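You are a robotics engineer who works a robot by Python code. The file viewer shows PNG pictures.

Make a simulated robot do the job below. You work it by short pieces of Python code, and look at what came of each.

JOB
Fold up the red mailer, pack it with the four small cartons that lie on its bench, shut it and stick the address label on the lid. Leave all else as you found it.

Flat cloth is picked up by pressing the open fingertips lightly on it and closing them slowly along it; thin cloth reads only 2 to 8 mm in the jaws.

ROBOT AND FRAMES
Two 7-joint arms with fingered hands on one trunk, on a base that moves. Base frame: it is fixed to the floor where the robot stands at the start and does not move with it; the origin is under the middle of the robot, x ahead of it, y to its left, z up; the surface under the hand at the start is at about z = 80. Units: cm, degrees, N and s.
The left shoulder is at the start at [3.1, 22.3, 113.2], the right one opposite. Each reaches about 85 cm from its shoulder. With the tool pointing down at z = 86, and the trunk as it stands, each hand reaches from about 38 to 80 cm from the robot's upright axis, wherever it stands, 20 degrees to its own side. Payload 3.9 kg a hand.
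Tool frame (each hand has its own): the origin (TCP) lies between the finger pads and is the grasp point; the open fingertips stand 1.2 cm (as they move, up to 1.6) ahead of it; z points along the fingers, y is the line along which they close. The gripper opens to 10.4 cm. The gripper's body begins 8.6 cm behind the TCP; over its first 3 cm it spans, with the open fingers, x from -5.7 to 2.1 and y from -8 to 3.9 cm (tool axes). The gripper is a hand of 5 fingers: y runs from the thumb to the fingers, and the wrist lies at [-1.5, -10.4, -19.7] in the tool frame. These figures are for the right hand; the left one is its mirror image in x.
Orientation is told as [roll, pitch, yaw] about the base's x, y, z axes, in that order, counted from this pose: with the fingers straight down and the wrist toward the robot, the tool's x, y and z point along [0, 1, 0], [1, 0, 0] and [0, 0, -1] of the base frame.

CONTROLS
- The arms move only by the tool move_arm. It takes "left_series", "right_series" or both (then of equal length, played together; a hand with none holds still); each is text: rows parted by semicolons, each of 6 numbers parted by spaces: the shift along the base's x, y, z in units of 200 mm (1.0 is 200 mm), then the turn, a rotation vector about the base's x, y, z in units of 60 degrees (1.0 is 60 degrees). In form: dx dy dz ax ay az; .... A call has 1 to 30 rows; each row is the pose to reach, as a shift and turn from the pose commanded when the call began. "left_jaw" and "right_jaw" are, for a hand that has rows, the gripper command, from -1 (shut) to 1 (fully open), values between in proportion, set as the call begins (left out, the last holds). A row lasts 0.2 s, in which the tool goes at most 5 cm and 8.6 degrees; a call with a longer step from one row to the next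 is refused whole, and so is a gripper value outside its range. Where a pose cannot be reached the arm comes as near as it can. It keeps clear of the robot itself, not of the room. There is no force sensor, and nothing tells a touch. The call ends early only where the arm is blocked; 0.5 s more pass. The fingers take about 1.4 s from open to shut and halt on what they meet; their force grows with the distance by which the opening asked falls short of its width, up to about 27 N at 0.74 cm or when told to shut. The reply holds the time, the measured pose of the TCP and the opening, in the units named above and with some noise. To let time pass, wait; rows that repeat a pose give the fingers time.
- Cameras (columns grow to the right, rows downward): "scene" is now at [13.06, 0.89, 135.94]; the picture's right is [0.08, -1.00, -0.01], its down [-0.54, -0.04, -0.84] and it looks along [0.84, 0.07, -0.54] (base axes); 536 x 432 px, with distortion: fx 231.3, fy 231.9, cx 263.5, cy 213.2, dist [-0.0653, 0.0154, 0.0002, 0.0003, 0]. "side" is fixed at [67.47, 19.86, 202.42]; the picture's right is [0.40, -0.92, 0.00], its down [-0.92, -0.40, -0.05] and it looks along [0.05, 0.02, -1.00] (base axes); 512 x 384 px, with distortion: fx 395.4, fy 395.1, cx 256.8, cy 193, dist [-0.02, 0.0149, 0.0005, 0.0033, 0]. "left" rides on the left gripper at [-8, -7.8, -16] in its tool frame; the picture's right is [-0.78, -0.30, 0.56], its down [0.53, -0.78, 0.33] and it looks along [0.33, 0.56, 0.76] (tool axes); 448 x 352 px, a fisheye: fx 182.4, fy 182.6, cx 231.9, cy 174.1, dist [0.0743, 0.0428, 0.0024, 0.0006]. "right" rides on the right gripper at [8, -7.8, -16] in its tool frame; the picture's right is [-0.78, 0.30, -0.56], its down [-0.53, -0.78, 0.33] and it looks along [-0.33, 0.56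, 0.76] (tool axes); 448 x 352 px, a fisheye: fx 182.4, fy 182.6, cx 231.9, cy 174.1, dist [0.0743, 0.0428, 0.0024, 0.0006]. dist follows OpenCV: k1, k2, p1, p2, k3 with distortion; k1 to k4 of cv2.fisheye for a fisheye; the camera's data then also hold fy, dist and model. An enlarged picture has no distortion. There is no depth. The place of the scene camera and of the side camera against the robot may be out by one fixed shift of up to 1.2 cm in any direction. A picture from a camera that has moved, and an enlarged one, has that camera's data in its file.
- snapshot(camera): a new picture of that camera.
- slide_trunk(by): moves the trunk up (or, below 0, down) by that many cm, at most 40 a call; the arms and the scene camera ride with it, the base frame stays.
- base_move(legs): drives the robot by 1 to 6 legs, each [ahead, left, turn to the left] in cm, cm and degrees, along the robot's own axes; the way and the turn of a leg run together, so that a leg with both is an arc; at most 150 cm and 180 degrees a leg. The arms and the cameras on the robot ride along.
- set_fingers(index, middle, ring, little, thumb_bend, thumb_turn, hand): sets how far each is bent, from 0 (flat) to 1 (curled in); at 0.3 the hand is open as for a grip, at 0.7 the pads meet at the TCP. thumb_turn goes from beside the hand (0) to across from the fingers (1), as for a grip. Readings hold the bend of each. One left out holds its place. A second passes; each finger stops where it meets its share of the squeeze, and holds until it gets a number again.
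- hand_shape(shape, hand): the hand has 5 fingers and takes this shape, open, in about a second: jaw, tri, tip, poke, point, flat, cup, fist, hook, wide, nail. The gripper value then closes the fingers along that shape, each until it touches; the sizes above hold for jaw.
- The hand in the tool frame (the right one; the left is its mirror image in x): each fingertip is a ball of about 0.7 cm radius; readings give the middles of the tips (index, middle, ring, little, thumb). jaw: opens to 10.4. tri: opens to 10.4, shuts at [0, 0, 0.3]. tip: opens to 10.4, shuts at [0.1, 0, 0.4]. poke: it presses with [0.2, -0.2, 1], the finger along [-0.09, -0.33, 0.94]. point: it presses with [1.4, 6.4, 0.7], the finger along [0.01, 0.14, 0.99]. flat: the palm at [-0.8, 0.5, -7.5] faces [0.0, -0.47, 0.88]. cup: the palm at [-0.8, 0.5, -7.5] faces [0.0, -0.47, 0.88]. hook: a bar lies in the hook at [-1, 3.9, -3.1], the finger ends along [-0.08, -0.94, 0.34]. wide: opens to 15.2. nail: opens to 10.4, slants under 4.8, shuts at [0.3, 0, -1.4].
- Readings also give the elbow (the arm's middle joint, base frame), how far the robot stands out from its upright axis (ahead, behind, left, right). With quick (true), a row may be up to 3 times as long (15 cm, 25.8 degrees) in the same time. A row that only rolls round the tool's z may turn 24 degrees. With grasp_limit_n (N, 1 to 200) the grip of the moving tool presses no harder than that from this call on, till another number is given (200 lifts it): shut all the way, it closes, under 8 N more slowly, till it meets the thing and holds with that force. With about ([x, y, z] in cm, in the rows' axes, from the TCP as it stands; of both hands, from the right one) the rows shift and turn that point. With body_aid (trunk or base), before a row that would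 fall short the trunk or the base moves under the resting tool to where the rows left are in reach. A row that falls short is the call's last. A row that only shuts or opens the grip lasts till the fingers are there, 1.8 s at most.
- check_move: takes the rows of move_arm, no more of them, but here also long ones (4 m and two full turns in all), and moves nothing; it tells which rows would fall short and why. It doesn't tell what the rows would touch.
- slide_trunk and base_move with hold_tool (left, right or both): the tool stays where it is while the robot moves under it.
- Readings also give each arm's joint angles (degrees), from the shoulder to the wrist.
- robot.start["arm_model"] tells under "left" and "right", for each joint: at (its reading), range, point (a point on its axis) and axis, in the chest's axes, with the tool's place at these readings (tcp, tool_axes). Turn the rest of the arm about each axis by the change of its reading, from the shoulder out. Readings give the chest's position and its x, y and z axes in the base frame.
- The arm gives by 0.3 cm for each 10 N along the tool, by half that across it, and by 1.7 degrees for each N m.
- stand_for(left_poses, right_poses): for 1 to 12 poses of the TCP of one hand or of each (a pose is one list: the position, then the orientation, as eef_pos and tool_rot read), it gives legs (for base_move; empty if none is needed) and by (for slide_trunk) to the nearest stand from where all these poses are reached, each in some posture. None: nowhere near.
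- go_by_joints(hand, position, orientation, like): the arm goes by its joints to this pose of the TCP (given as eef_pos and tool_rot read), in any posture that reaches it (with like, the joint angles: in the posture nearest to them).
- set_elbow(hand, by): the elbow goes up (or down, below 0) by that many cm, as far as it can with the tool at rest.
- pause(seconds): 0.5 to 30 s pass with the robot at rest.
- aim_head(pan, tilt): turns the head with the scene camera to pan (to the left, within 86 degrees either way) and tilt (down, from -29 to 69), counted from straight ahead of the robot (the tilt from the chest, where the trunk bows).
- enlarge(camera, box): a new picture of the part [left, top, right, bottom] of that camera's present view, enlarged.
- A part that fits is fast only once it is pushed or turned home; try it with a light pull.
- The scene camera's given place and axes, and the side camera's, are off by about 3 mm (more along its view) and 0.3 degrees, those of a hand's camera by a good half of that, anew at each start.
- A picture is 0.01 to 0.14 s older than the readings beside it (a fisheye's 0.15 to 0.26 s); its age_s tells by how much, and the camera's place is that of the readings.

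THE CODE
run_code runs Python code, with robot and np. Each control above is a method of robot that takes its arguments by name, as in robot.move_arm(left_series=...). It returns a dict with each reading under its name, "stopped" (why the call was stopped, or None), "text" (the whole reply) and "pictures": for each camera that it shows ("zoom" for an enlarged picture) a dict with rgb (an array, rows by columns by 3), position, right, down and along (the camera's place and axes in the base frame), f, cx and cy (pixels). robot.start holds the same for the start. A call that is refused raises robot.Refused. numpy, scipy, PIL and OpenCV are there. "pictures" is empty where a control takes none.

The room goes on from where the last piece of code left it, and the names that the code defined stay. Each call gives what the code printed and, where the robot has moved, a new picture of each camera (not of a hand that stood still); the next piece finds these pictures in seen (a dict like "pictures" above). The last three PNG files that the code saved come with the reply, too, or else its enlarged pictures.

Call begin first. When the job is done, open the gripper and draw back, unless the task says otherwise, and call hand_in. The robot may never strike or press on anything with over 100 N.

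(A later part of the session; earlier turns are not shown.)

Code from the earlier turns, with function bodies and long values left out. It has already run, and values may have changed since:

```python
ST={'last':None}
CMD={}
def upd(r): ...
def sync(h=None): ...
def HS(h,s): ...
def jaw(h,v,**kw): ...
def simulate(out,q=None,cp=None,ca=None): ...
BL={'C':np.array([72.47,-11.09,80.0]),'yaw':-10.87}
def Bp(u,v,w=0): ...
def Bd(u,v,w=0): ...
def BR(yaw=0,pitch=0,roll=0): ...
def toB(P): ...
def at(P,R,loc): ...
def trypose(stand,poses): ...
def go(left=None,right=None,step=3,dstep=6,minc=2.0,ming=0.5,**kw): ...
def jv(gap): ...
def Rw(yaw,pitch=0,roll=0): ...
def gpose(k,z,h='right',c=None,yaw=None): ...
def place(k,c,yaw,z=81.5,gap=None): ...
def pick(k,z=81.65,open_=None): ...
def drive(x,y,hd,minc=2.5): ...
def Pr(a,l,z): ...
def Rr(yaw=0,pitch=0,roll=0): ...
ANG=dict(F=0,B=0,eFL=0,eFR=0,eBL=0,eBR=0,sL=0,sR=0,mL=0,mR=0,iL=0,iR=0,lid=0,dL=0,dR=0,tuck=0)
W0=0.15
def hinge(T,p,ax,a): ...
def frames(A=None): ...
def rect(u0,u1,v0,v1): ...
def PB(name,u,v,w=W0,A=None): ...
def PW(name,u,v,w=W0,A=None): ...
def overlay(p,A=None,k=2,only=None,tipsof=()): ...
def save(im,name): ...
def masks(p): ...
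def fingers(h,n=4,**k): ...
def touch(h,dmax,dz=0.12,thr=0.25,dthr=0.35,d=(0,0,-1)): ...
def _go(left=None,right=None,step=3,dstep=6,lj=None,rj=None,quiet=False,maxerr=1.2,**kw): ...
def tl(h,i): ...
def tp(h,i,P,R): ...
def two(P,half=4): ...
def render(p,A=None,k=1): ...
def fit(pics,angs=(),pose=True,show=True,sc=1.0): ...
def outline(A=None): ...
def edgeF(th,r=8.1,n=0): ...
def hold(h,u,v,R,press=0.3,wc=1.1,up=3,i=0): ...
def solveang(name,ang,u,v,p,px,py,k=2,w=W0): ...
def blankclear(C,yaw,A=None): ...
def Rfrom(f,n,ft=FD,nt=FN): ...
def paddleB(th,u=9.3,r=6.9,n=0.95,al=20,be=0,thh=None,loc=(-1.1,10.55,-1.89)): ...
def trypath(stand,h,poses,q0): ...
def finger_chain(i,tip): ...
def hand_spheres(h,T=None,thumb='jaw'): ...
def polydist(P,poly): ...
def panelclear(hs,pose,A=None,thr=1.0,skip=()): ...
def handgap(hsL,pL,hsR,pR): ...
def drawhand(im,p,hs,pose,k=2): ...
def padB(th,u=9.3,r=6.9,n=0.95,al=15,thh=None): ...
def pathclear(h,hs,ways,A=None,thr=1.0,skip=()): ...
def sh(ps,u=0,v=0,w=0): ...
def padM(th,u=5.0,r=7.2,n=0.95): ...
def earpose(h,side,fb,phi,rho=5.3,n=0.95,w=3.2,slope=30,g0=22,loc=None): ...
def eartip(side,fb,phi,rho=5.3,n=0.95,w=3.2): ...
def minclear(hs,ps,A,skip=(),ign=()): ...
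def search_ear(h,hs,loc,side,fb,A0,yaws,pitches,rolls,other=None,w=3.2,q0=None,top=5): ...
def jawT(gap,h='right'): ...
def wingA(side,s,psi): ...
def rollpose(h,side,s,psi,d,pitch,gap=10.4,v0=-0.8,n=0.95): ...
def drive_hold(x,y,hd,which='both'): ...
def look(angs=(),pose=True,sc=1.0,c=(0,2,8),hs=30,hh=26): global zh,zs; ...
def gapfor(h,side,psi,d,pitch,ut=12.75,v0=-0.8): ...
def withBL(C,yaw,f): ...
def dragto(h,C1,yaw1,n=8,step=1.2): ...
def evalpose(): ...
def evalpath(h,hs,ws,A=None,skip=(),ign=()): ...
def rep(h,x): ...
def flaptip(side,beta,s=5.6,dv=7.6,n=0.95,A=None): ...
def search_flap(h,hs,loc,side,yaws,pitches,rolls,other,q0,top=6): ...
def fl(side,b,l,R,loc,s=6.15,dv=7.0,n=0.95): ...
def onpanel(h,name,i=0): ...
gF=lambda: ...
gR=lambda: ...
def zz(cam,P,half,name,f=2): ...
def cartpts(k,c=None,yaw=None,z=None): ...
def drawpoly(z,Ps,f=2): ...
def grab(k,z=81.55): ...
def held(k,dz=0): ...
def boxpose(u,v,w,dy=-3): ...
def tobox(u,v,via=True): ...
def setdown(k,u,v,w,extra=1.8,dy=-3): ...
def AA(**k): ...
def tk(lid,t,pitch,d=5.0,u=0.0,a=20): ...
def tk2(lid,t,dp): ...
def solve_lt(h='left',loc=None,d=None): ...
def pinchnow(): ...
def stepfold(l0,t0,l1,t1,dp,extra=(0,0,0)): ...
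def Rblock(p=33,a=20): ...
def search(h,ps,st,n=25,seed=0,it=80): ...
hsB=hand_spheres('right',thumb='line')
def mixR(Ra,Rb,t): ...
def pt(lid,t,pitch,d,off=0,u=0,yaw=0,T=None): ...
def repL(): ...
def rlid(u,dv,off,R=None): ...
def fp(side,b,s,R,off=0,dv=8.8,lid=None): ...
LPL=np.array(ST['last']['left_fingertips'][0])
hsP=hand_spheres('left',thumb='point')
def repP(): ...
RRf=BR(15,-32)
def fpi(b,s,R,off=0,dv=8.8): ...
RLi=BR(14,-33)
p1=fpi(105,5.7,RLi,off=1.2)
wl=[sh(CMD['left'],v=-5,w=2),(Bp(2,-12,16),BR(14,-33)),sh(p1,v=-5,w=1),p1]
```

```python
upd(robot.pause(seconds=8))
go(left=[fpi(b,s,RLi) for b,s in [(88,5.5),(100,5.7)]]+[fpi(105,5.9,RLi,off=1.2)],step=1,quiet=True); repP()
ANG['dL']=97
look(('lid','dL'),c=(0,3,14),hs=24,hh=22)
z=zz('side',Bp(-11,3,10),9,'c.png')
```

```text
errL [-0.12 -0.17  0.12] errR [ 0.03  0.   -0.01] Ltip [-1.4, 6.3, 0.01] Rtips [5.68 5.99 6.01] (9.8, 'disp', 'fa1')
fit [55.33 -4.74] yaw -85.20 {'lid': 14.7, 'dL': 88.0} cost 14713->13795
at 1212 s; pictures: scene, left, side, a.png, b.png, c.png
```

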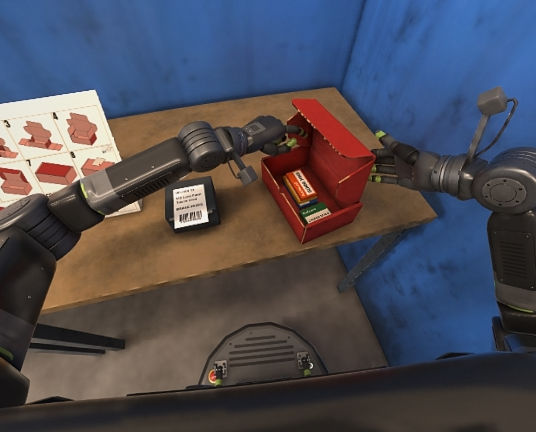

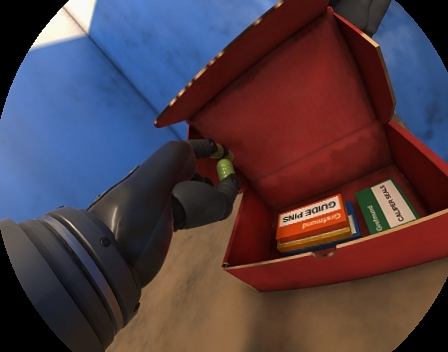

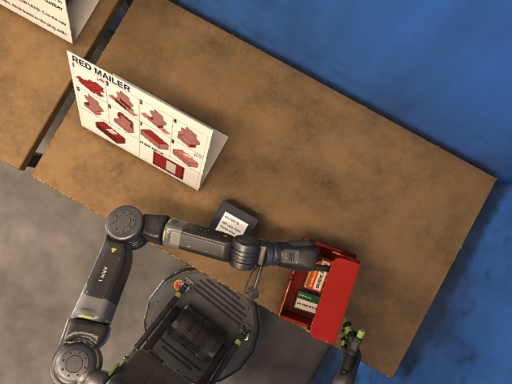

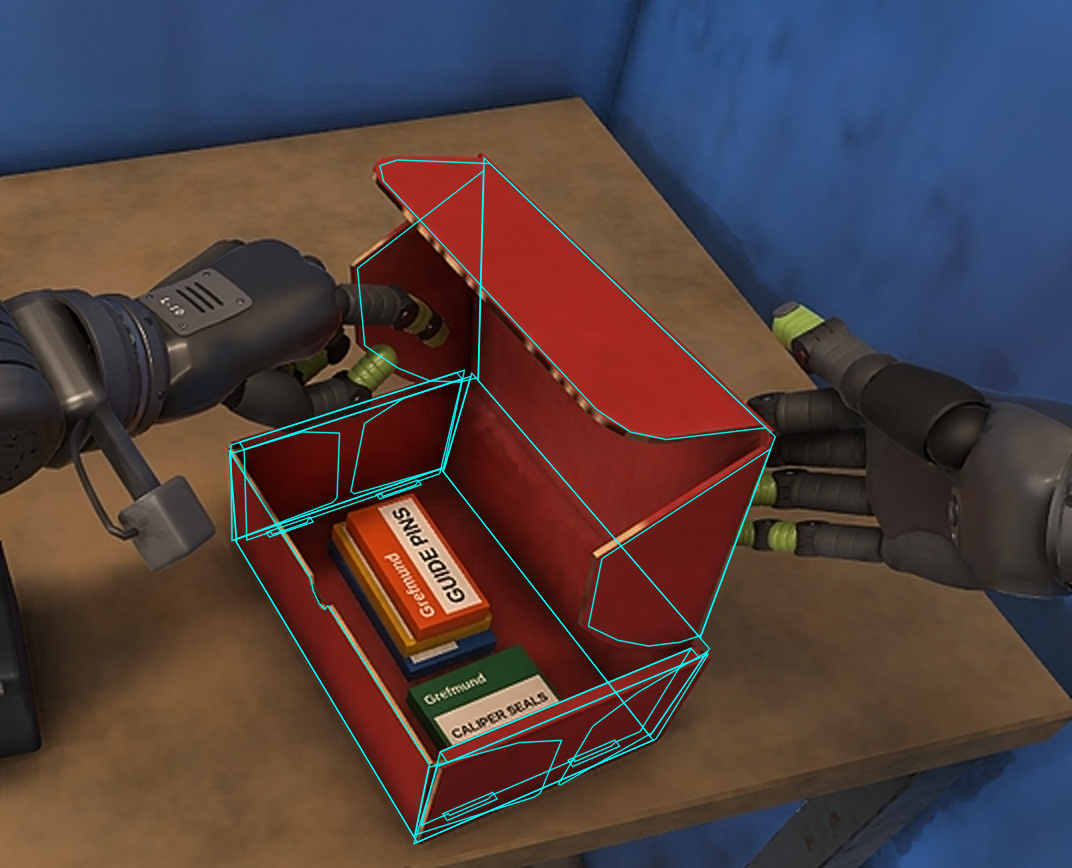

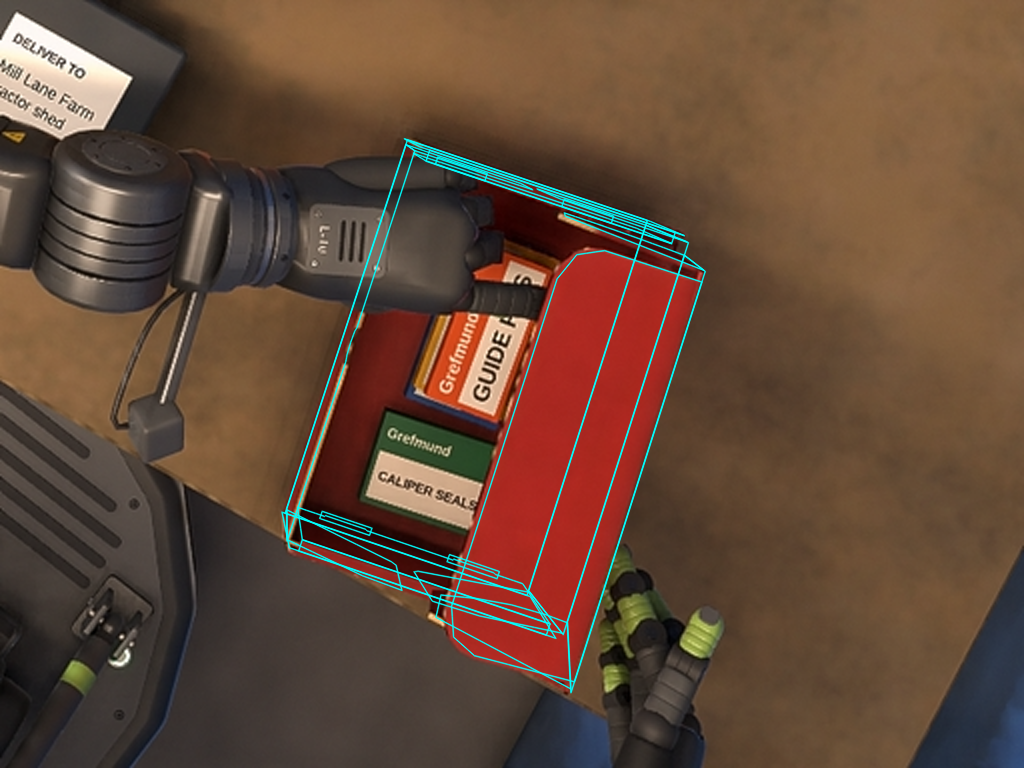

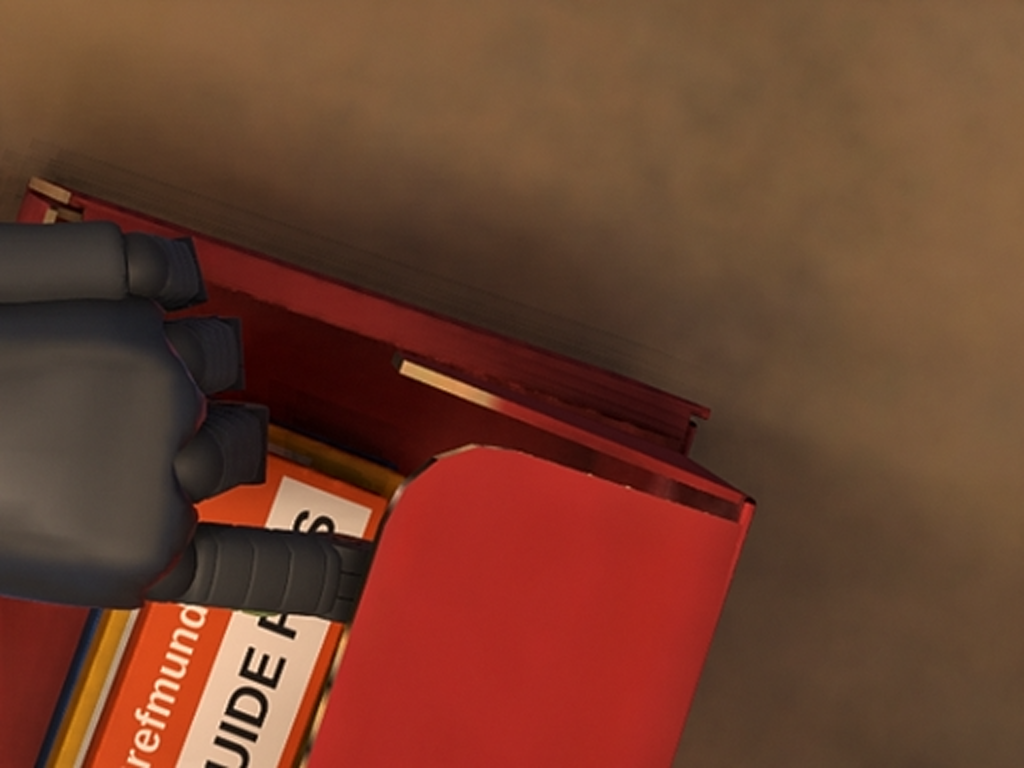

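```python
sync('left'); ANG['dL']=88
RLf=BR(-8,-33)
p1=fp('L',88,6.2,RLf,off=1.3)
wl=[sh(CMD['left'],v=-5,w=1),sh(p1,v=-5,w=1),p1]
print(evalpath('left',hsP,wl))
go(left=wl,quiet=True); sync('left')
go(left=[fp('L',b,s,RLf) for b,s in [(88,6.2),(95,6.1),(102,6.0)]],step=0.7,quiet=True); repP()
go(left=[fp('L',90,6.3,RLf,off=0.8),sh(fp('L',90,6.3,RLf,off=1.0),v=-5,w=1)],step=1.5,quiet=True)
ANG['dL']=97
look(('lid','dL','dR','tuck'),c=(0,3,14),hs=24,hh=22)
z=zz('side',Bp(-11,3,10),9,'c.png')
```

```text
((1.2, 'dL', 'indextip'), (8.5, 'card', 'fa3'), 0, (22.5, 'h2', 'h2'), array([ 74,  16, -66,  57, 123, -48, -65]))
errL [-0.21  0.05  0.29] errR [ 0.03 -0.04 -0.01] Ltip [-1.4, 6.3, 0.01] Rtips [5.68 5.89 6.01] (10.4, 'disp', 'fa1')
fit [55.33 -4.71] yaw -85.12 {'lid': 15.0, 'dL': 97.3, 'dR': 94.0, 'tuck': 64.0} cost 14336->14155
at 1218 s; pictures: scene, left, side, a.png, b.png, c.png
```

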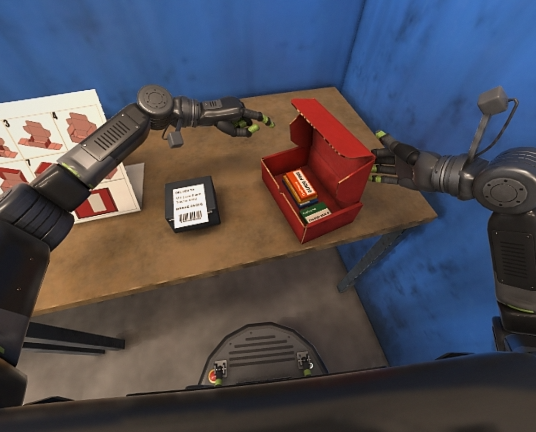

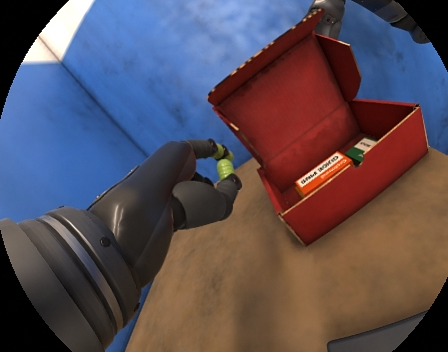

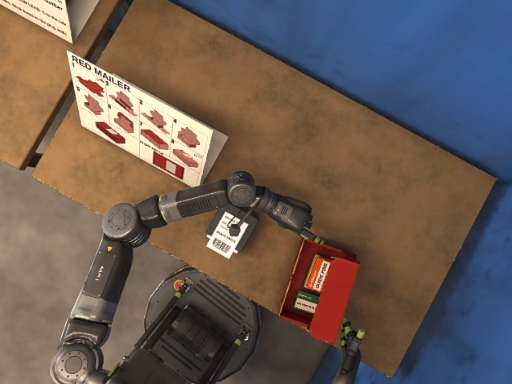

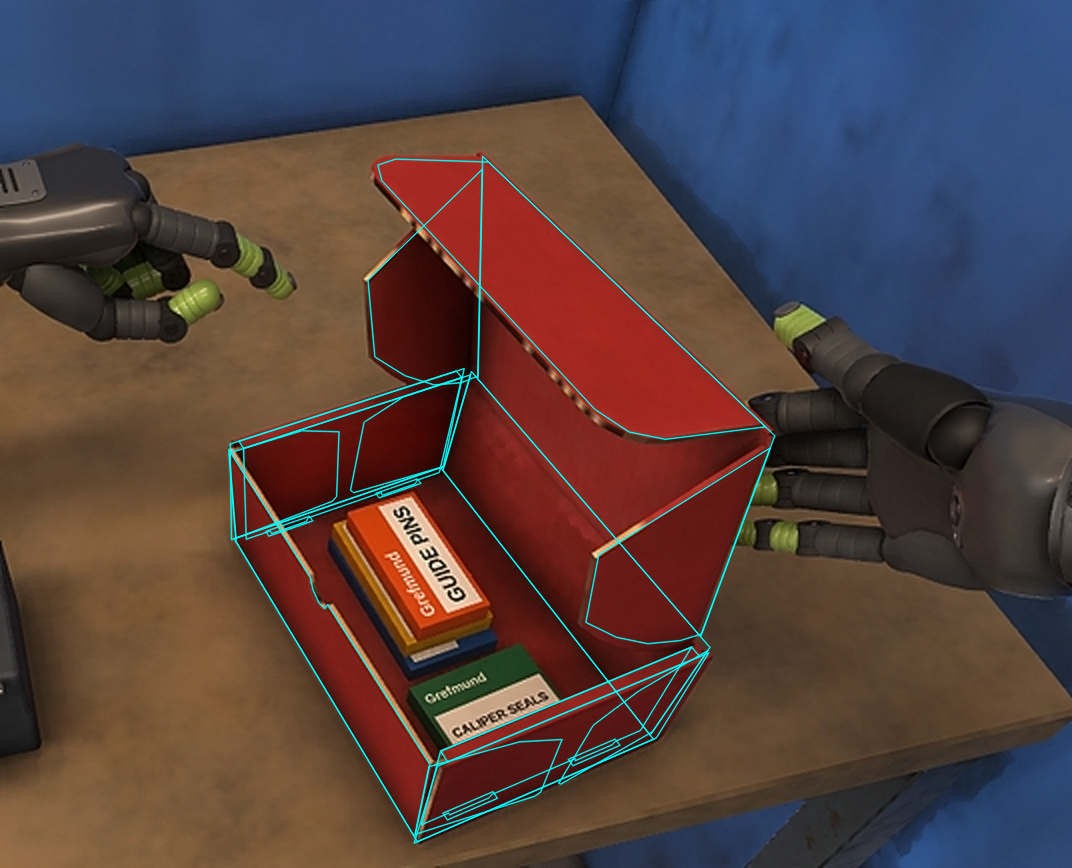

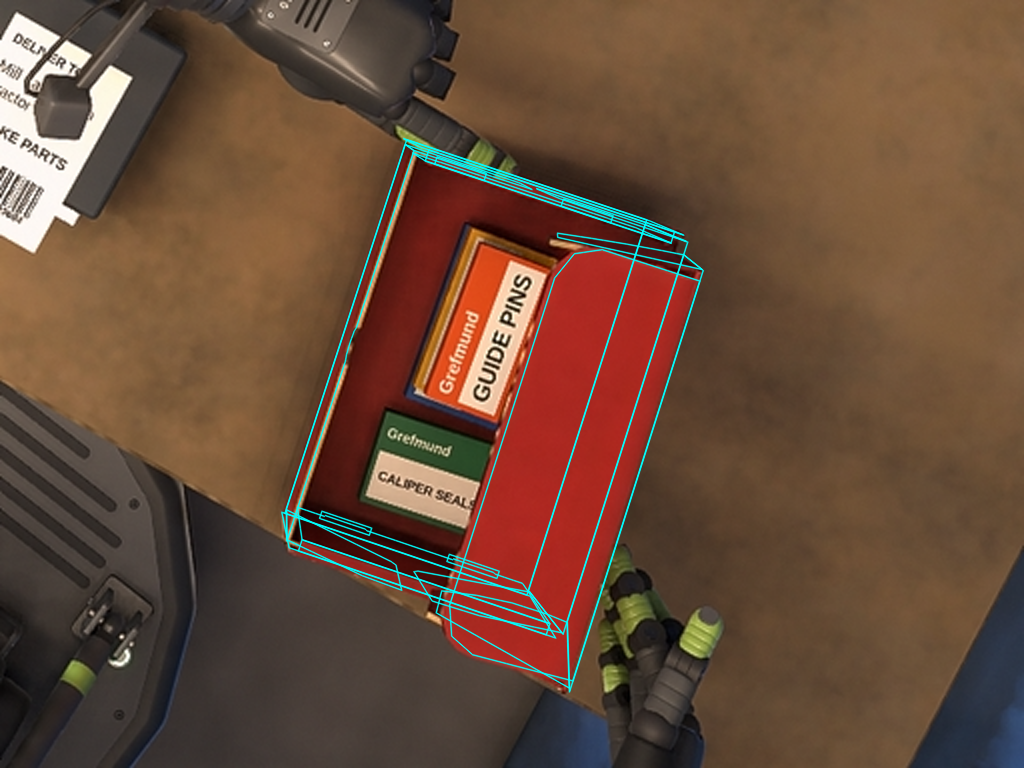

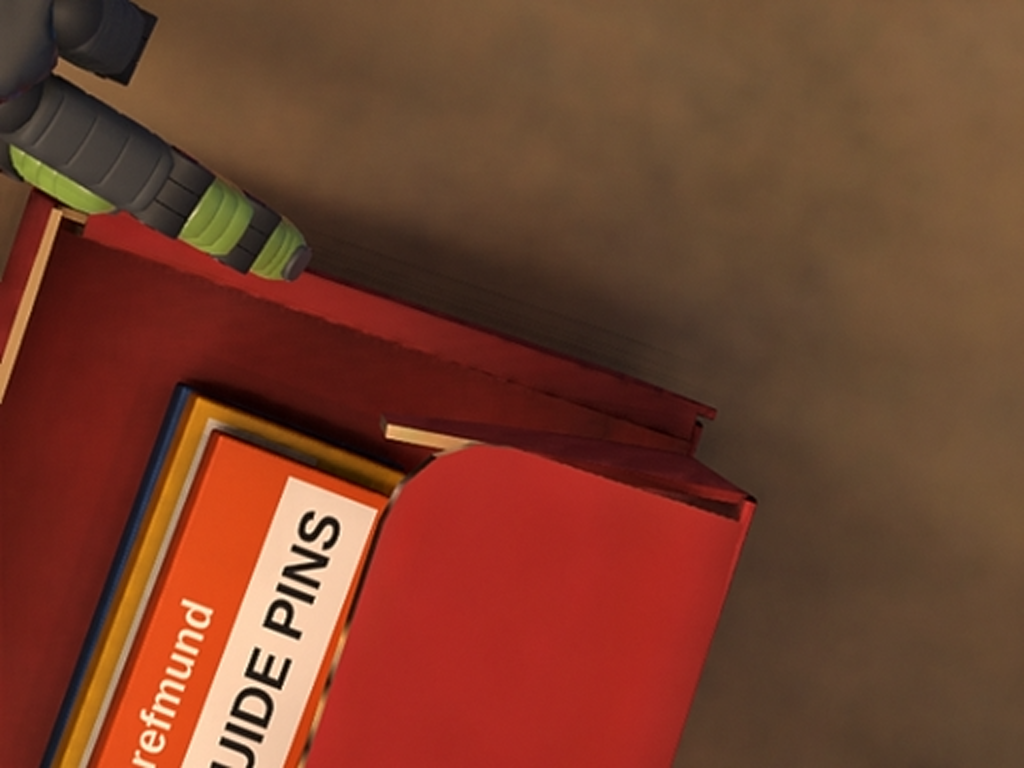

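```python
sync(); ANG.update(dL=98,dR=93,tuck=64,lid=15.3)
TRb=np.array(ST['last']['right_fingertips']); RB=Rblock(50,55)
pb=at(PW('B',-0.8,7.65+7.3,W0-0.87),RB,TRb[0])
wr=[sh(CMD['right'],v=3),sh(pb,v=2.5),sh(pb,v=0.1)]
print(evalpath('right',hsB,wr,skip=('indextip','middletip')))
go(right=wr,step=1.5,quiet=True)
print([onpanel('right','B',i).round(2).tolist() for i in range(3)])
pa=(Bp(-2,-14,29),BR(0,-18))
go(left=[sh(CMD['left'],v=-3,w=6),pa],quiet=True)
HS('left','flat'); HS('left','jaw'); jaw('left',1); upd(robot.pause(seconds=0.5)); sync('left')
TL=np.array(ST['last']['left_fingertips']); print(TL); hsL=hand_spheres('left',TL)
SEQ=[(15.3,64,-12,5.6),(24,69,-14,5.48),(33,75,-17,5.35),(42,83,-20,5.2),(50,92,-23,5.0),(57,100,-26,4.85),(64,101,-28,4.75),(71,99,-30,4.7)]
w=[pt(*SEQ[0],off=4),pt(*SEQ[0],off=1.0)]
print(evalpath('left',hsL,w,skip=('middle',)))
print(evalpath('left',hsL,w+[pt(*s) for s in SEQ],ign=('tuck','lid','dL','dR')))
go(left=w,step=2)
```

```text
((0.1, 'B', 'index2'), (7.2, 'table', 'h2'), 0, (30.4, 'h2', 'h2'), array([  8,  35,   5, 120,  59, -66,  80]))
[[-0.81, 14.88, -0.63], [-0.07, 13.44, -0.79], [0.94, 12.17, -1.18]]
[[-0.55  5.37  0.4 ]
 [ 1.14  5.9   0.34]
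 [ 2.81  5.97 -0.02]
 [ 4.28  5.71 -2.02]
 [ 0.   -5.97  0.17]]
((0.7, 'tuck', 'indextip'), (24.5, 'card', 'elbow'), 0, (17.7, 'h2', 'cam'), array([104,  21, -86,  98,  93, -48,   9]))
((0.3, 'F', 'indextip'), (5.3, 'disp', 'h1'), 0, (17.6, 'h2', 'cam'), array([ 75,  41, -94, 112,  63, -14,   8]))
plan {'left': (24.5, 'card', 'elbow')} {'left': 0} (17.7, 'h2', 'cam') {'left': array([104,  21, -86,  98,  93, -48,   9])}
left pos [ 53.86   0.95 104.93] rpy [  0.  -11.6 -85.4] gap 10.22 q [104  22 -86  99  93 -48   9] elb [ 53.  45. 118.] err [ 0.13  0.29 -0.25] 0.5deg
right pos [ 52.6  -10.61  89.41] rpy [ 65.8  26.1 -40.6] gap 4.70 q [  8  35   5 120  59 -67  80] elb [  9. -19.  86.] err [-0.02  0.02 -0.11] 0.2deg
base [12.27, 22.2, -14.3] chest [11.55, 22.25, 113.55] t 1228.4 stopped None
  clearance left (24.5, 'card', 'elbow')
at 1228 s; pictures: scene, right, left, side
```

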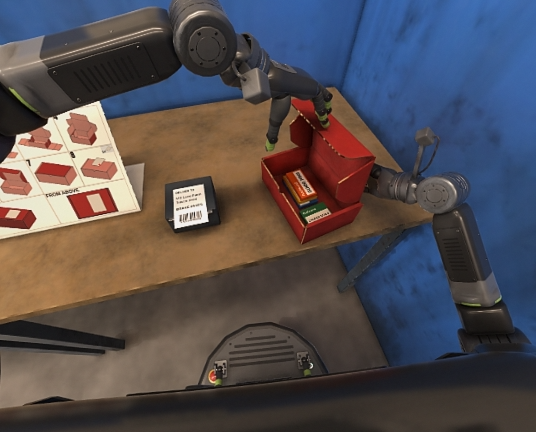

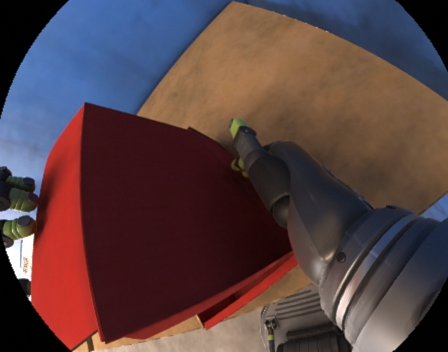

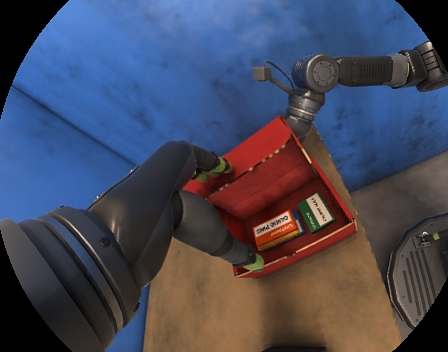

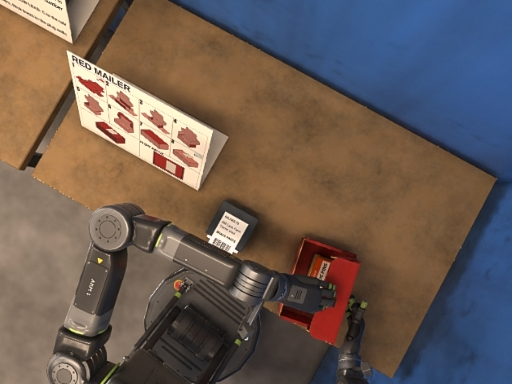

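```python
sync('left')
go(left=[pt(*SEQ[0]),pt(*SEQ[1]),pt(*SEQ[2])],step=0.8,quiet=True); repL()
ANG.update(lid=32,tuck=77)
look(('lid','tuck'),c=(0,2,12),hs=24,hh=22)
print([onpanel('left','tuck',i).round(2).tolist() for i in range(3)])
```

```text
errL [-0.   -0.06 -0.03] errR [-0.04  0.06 -0.14] tipL [ 0.07 -4.5  20.69] Ltips [5.85 5.73 5.97] Rtips [5.68 5.89 6.01]
fit [55.36 -4.57] yaw -85.25 {'lid': 31.3, 'tuck': 73.9} cost 10919->10579
[[1.76, 36.31, -0.33], [0.12, 36.43, -0.21], [-1.65, 36.26, -0.67]]
at 1231 s; pictures: scene, left, side, a.png, b.png
```

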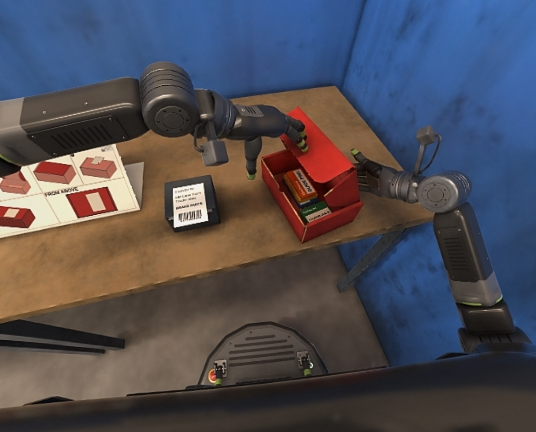

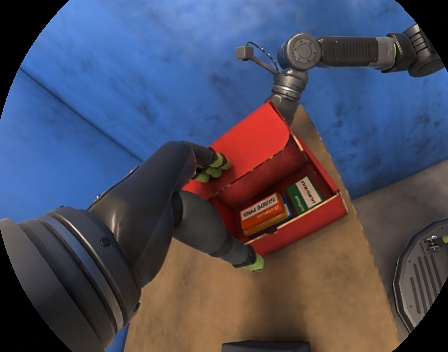

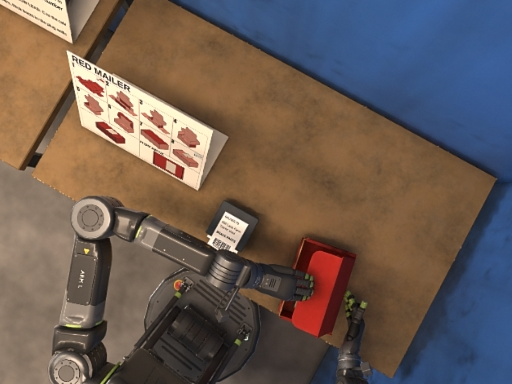

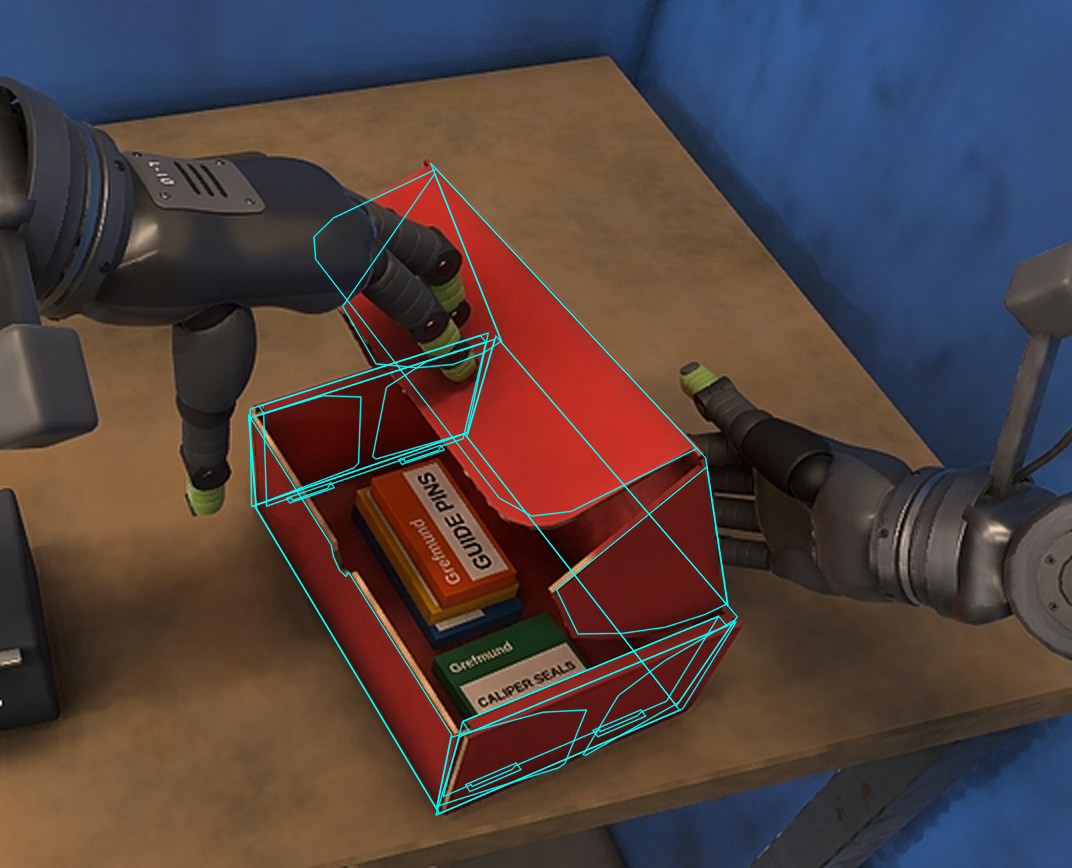

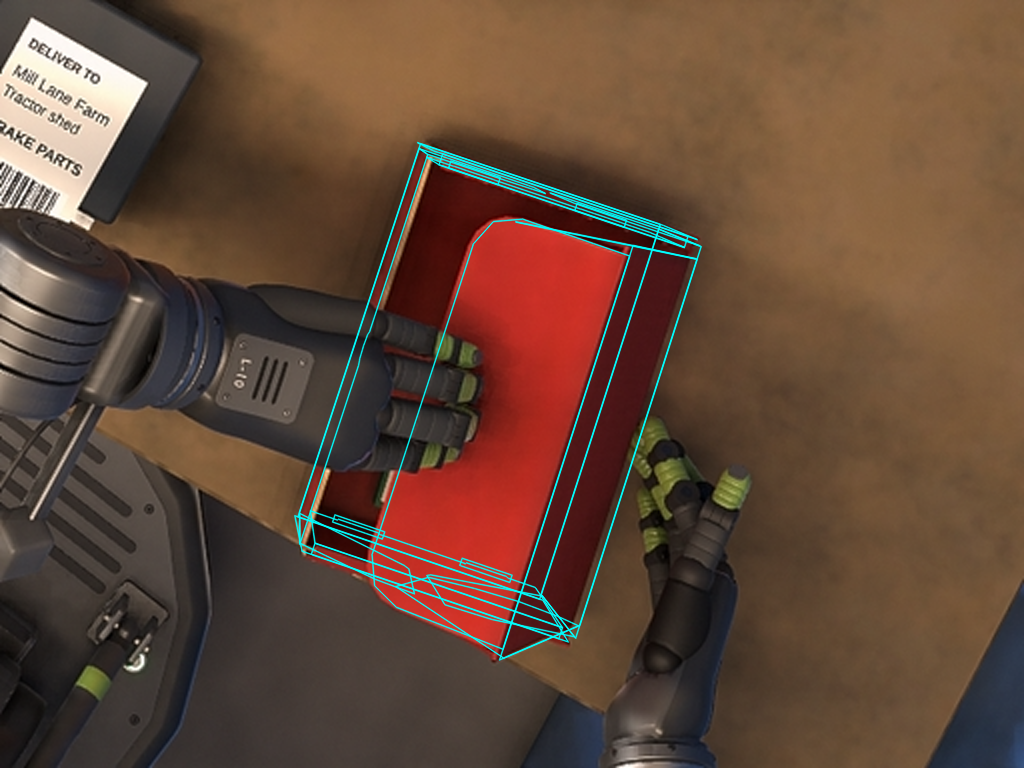

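```python
go(left=[pt(41,84,-20,5.5),pt(49,92,-23,5.3)],step=0.7,quiet=True); repL()
ANG.update(lid=48,tuck=93)
look(('lid','tuck'),c=(0,0,10),hs=22,hh=20)
print([onpanel('left','tuck',i).round(2).tolist() for i in range(3)])
```

```text
errL [ 0.01 -0.14  0.15] errR [-0.08  0.24 -0.07] tipL [ 0.08 -6.58 15.53] Ltips [5.85 5.73 5.97] Rtips [5.68 5.89 6.01]
fit [55.31 -4.39] yaw -85.00 {'lid': 49.1, 'tuck': 92.0} cost 9126->8577
[[1.66, 35.62, -0.68], [0.02, 35.77, -0.62], [-1.75, 35.38, -0.92]]
at 1234 s; pictures: scene, left, side, a.png, b.png
```

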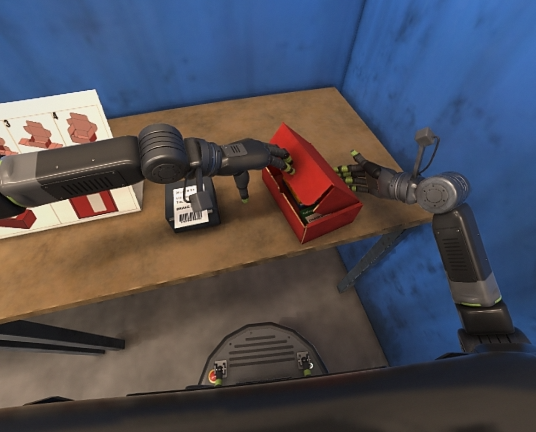

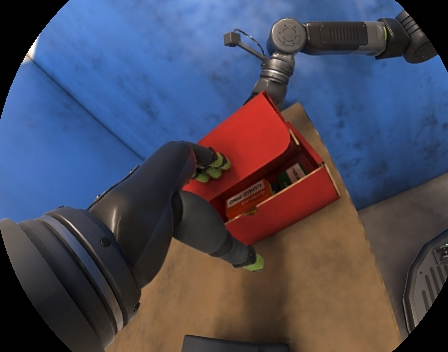

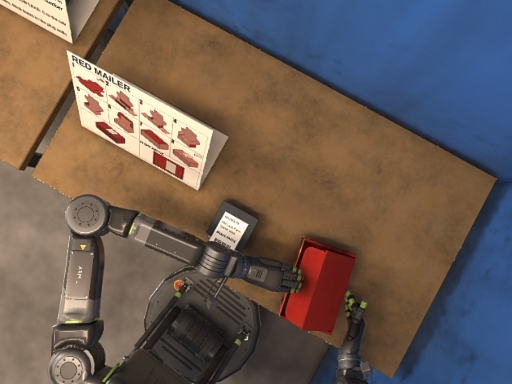

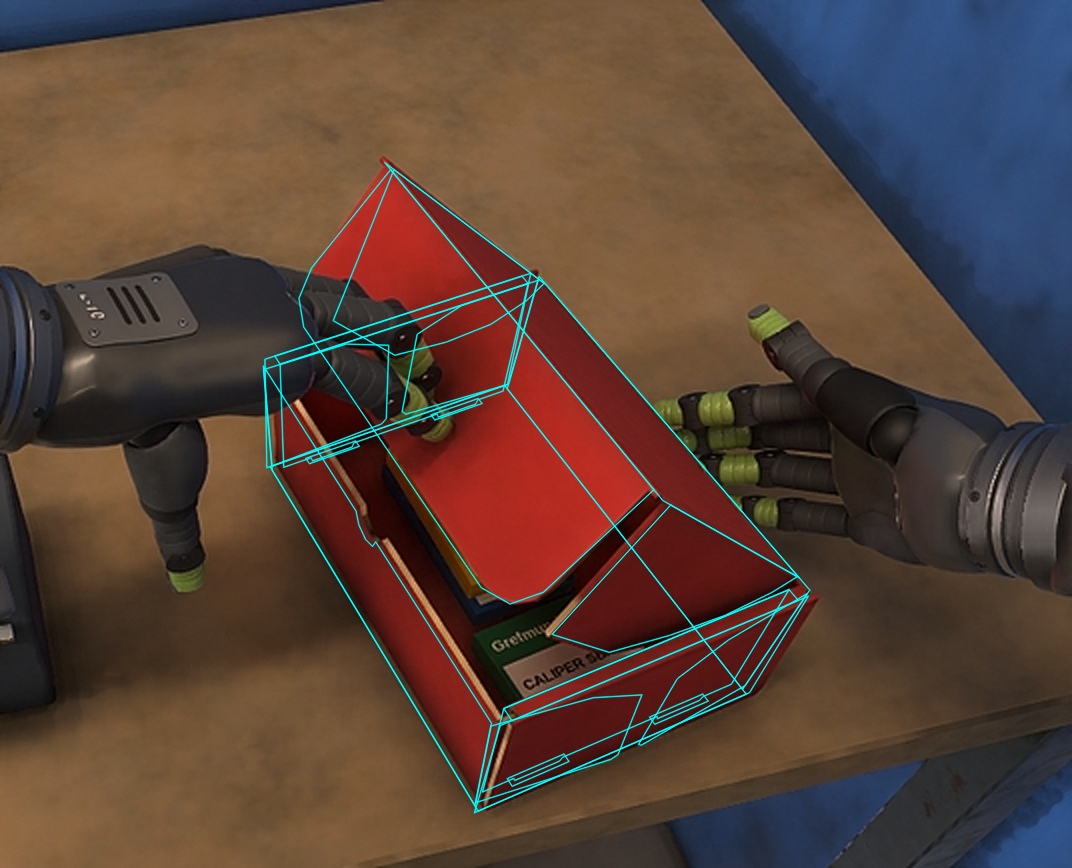

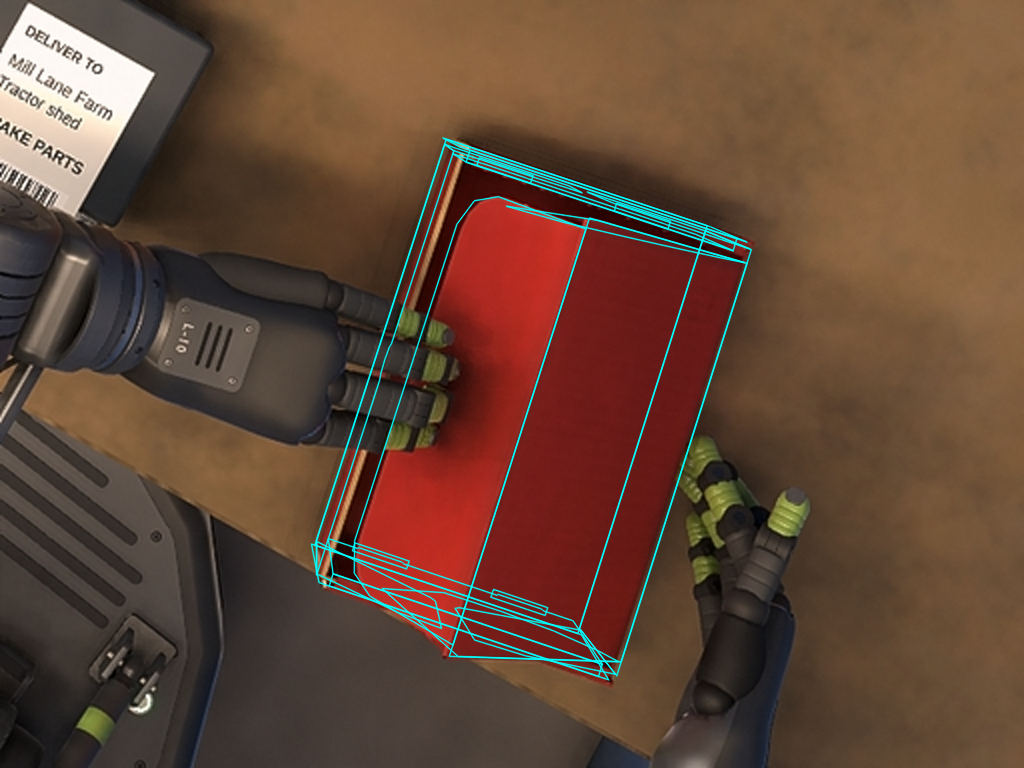

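```python
go(left=[pt(53,98,-24.5,5.05),pt(57,103,-26,4.95)],step=0.5,quiet=True); repL()
BL['C']=np.array([55.33,-4.68,80.]); BL['yaw']=-85.2
ANG.update(lid=55,tuck=102,B=88,F=89)
look(('lid','tuck','B'),pose=False,c=(0,0,10),hs=18,hh=18)
print([onpanel('left','tuck',i).round(2).tolist() for i in range(3)], 'tip',PB('tuck',0,38.15),'rim',PB('F',0,-15.75))
z=zz('left',Bp(6,-7,9),8,'c.png')
```

```text
errL [-0.06 -0.04  0.05] errR [-0.09  0.22 -0.07] tipL [ 0.09 -6.47 13.09] Ltips [5.85 5.89 5.97] Rtips [5.68 5.89 6.01]
fit [55.33 -4.68] yaw -85.20 {'lid': 51.9, 'tuck': 99.8, 'B': 86.4} cost 13665->11546
[[1.82, 36.97, -0.46], [0.1, 36.96, -0.4], [-1.59, 36.7, -0.68]] tip [ 0.   -6.92 11.79] rim [ 0.   -7.79  8.25]
at 1235 s; pictures: scene, left, side, a.png, b.png, c.png
```

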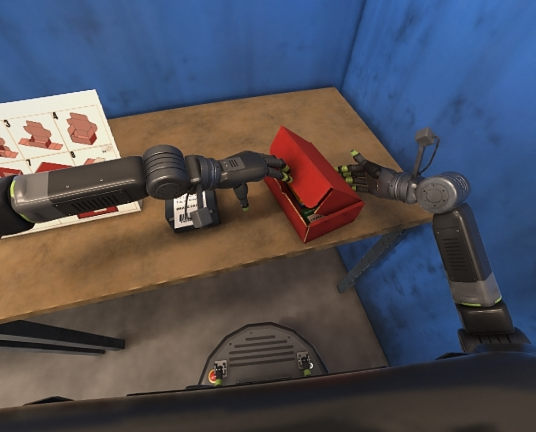

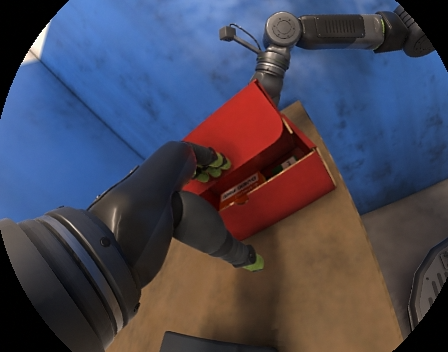

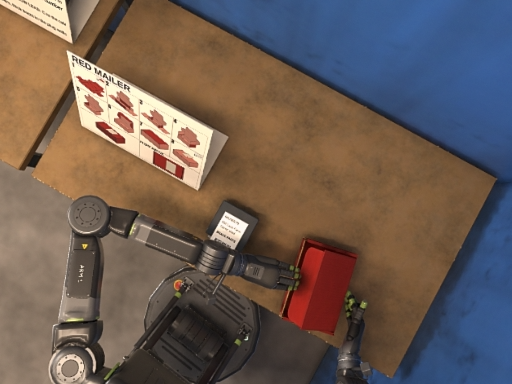

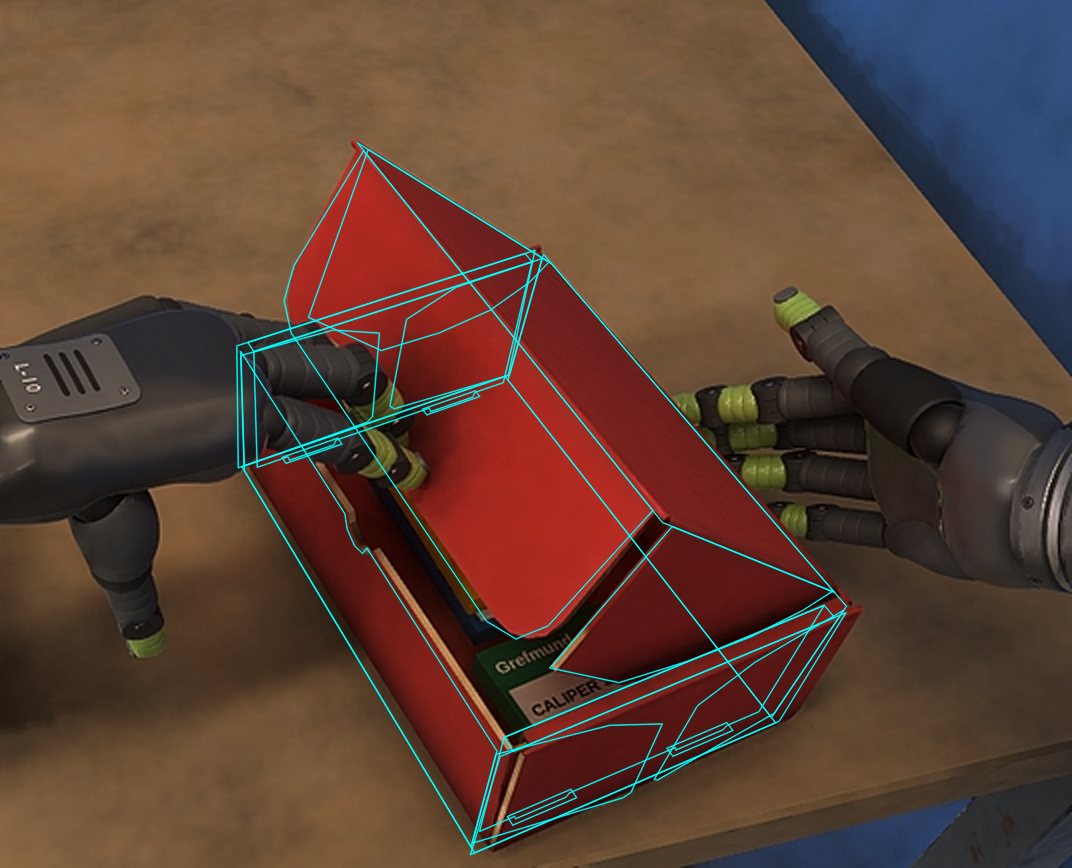

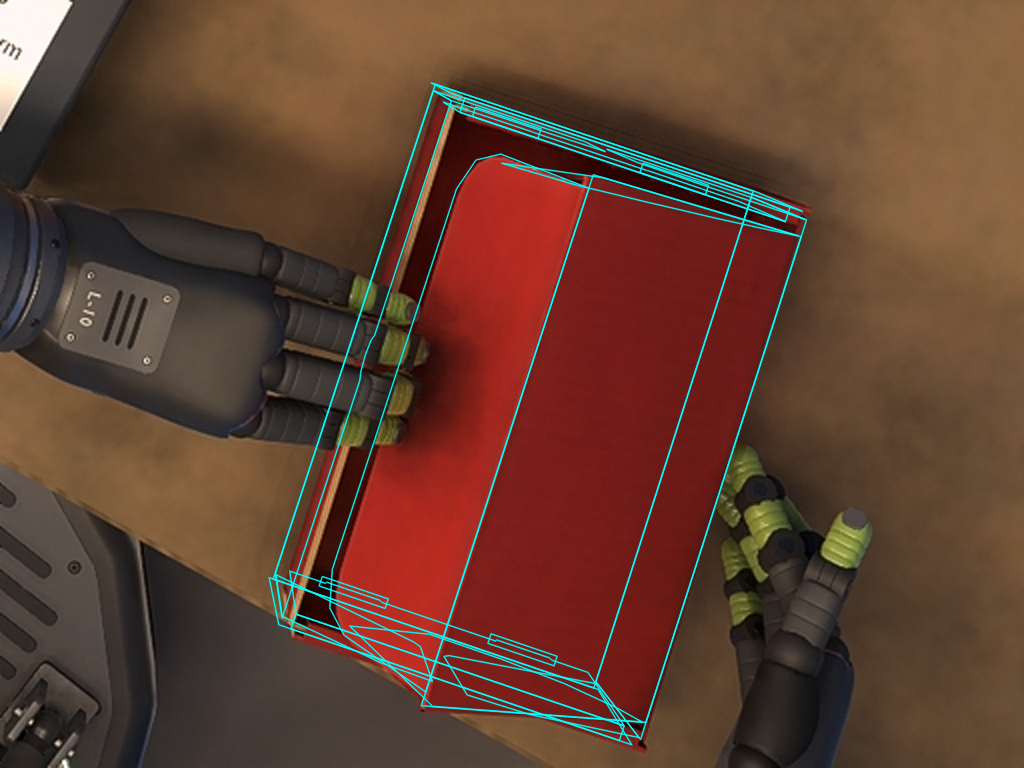

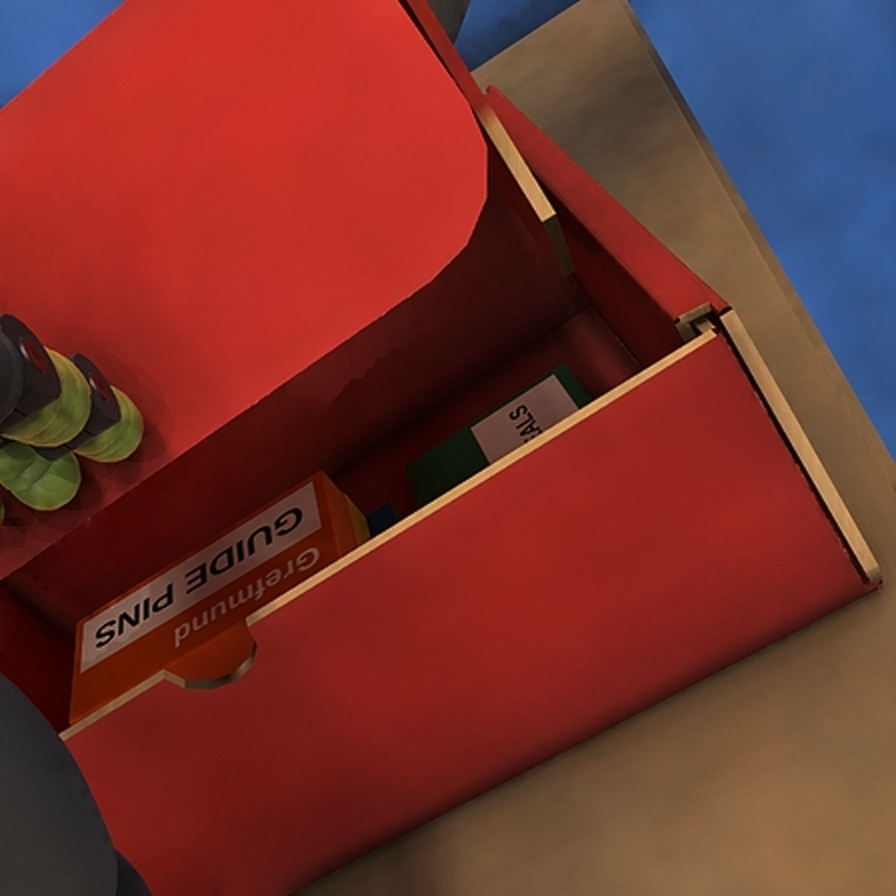

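```python
ANG.update(B=87)
go(left=[pt(49,94,-24,6.25),pt(42,84,-22,6.3),pt(35,75,-20,6.3),pt(29,69,-18,6.2),pt(28,68,-18,6.0,off=2.5)],step=1,quiet=True); repL()
sync()
go(right=sh(CMD['right'],v=3,w=1),step=1.5,quiet=True)
ANG.update(lid=30,tuck=72)
look(('lid','tuck','B'),c=(0,2,12),hs=22,hh=20)
```

```text
errL [ 0.08 -0.23  0.04] errR [-0.08  0.2  -0.08] tipL [-0.07 -4.18 24.84] Ltips [5.85 5.89 5.97] Rtips [5.68 5.89 6.01]
fit [55.35 -5.16] yaw -84.35 {'lid': 28.3, 'tuck': 72.0, 'B': 90.1} cost 13664->10784
at 1240 s; pictures: scene, right, left, side, a.png, b.png
```

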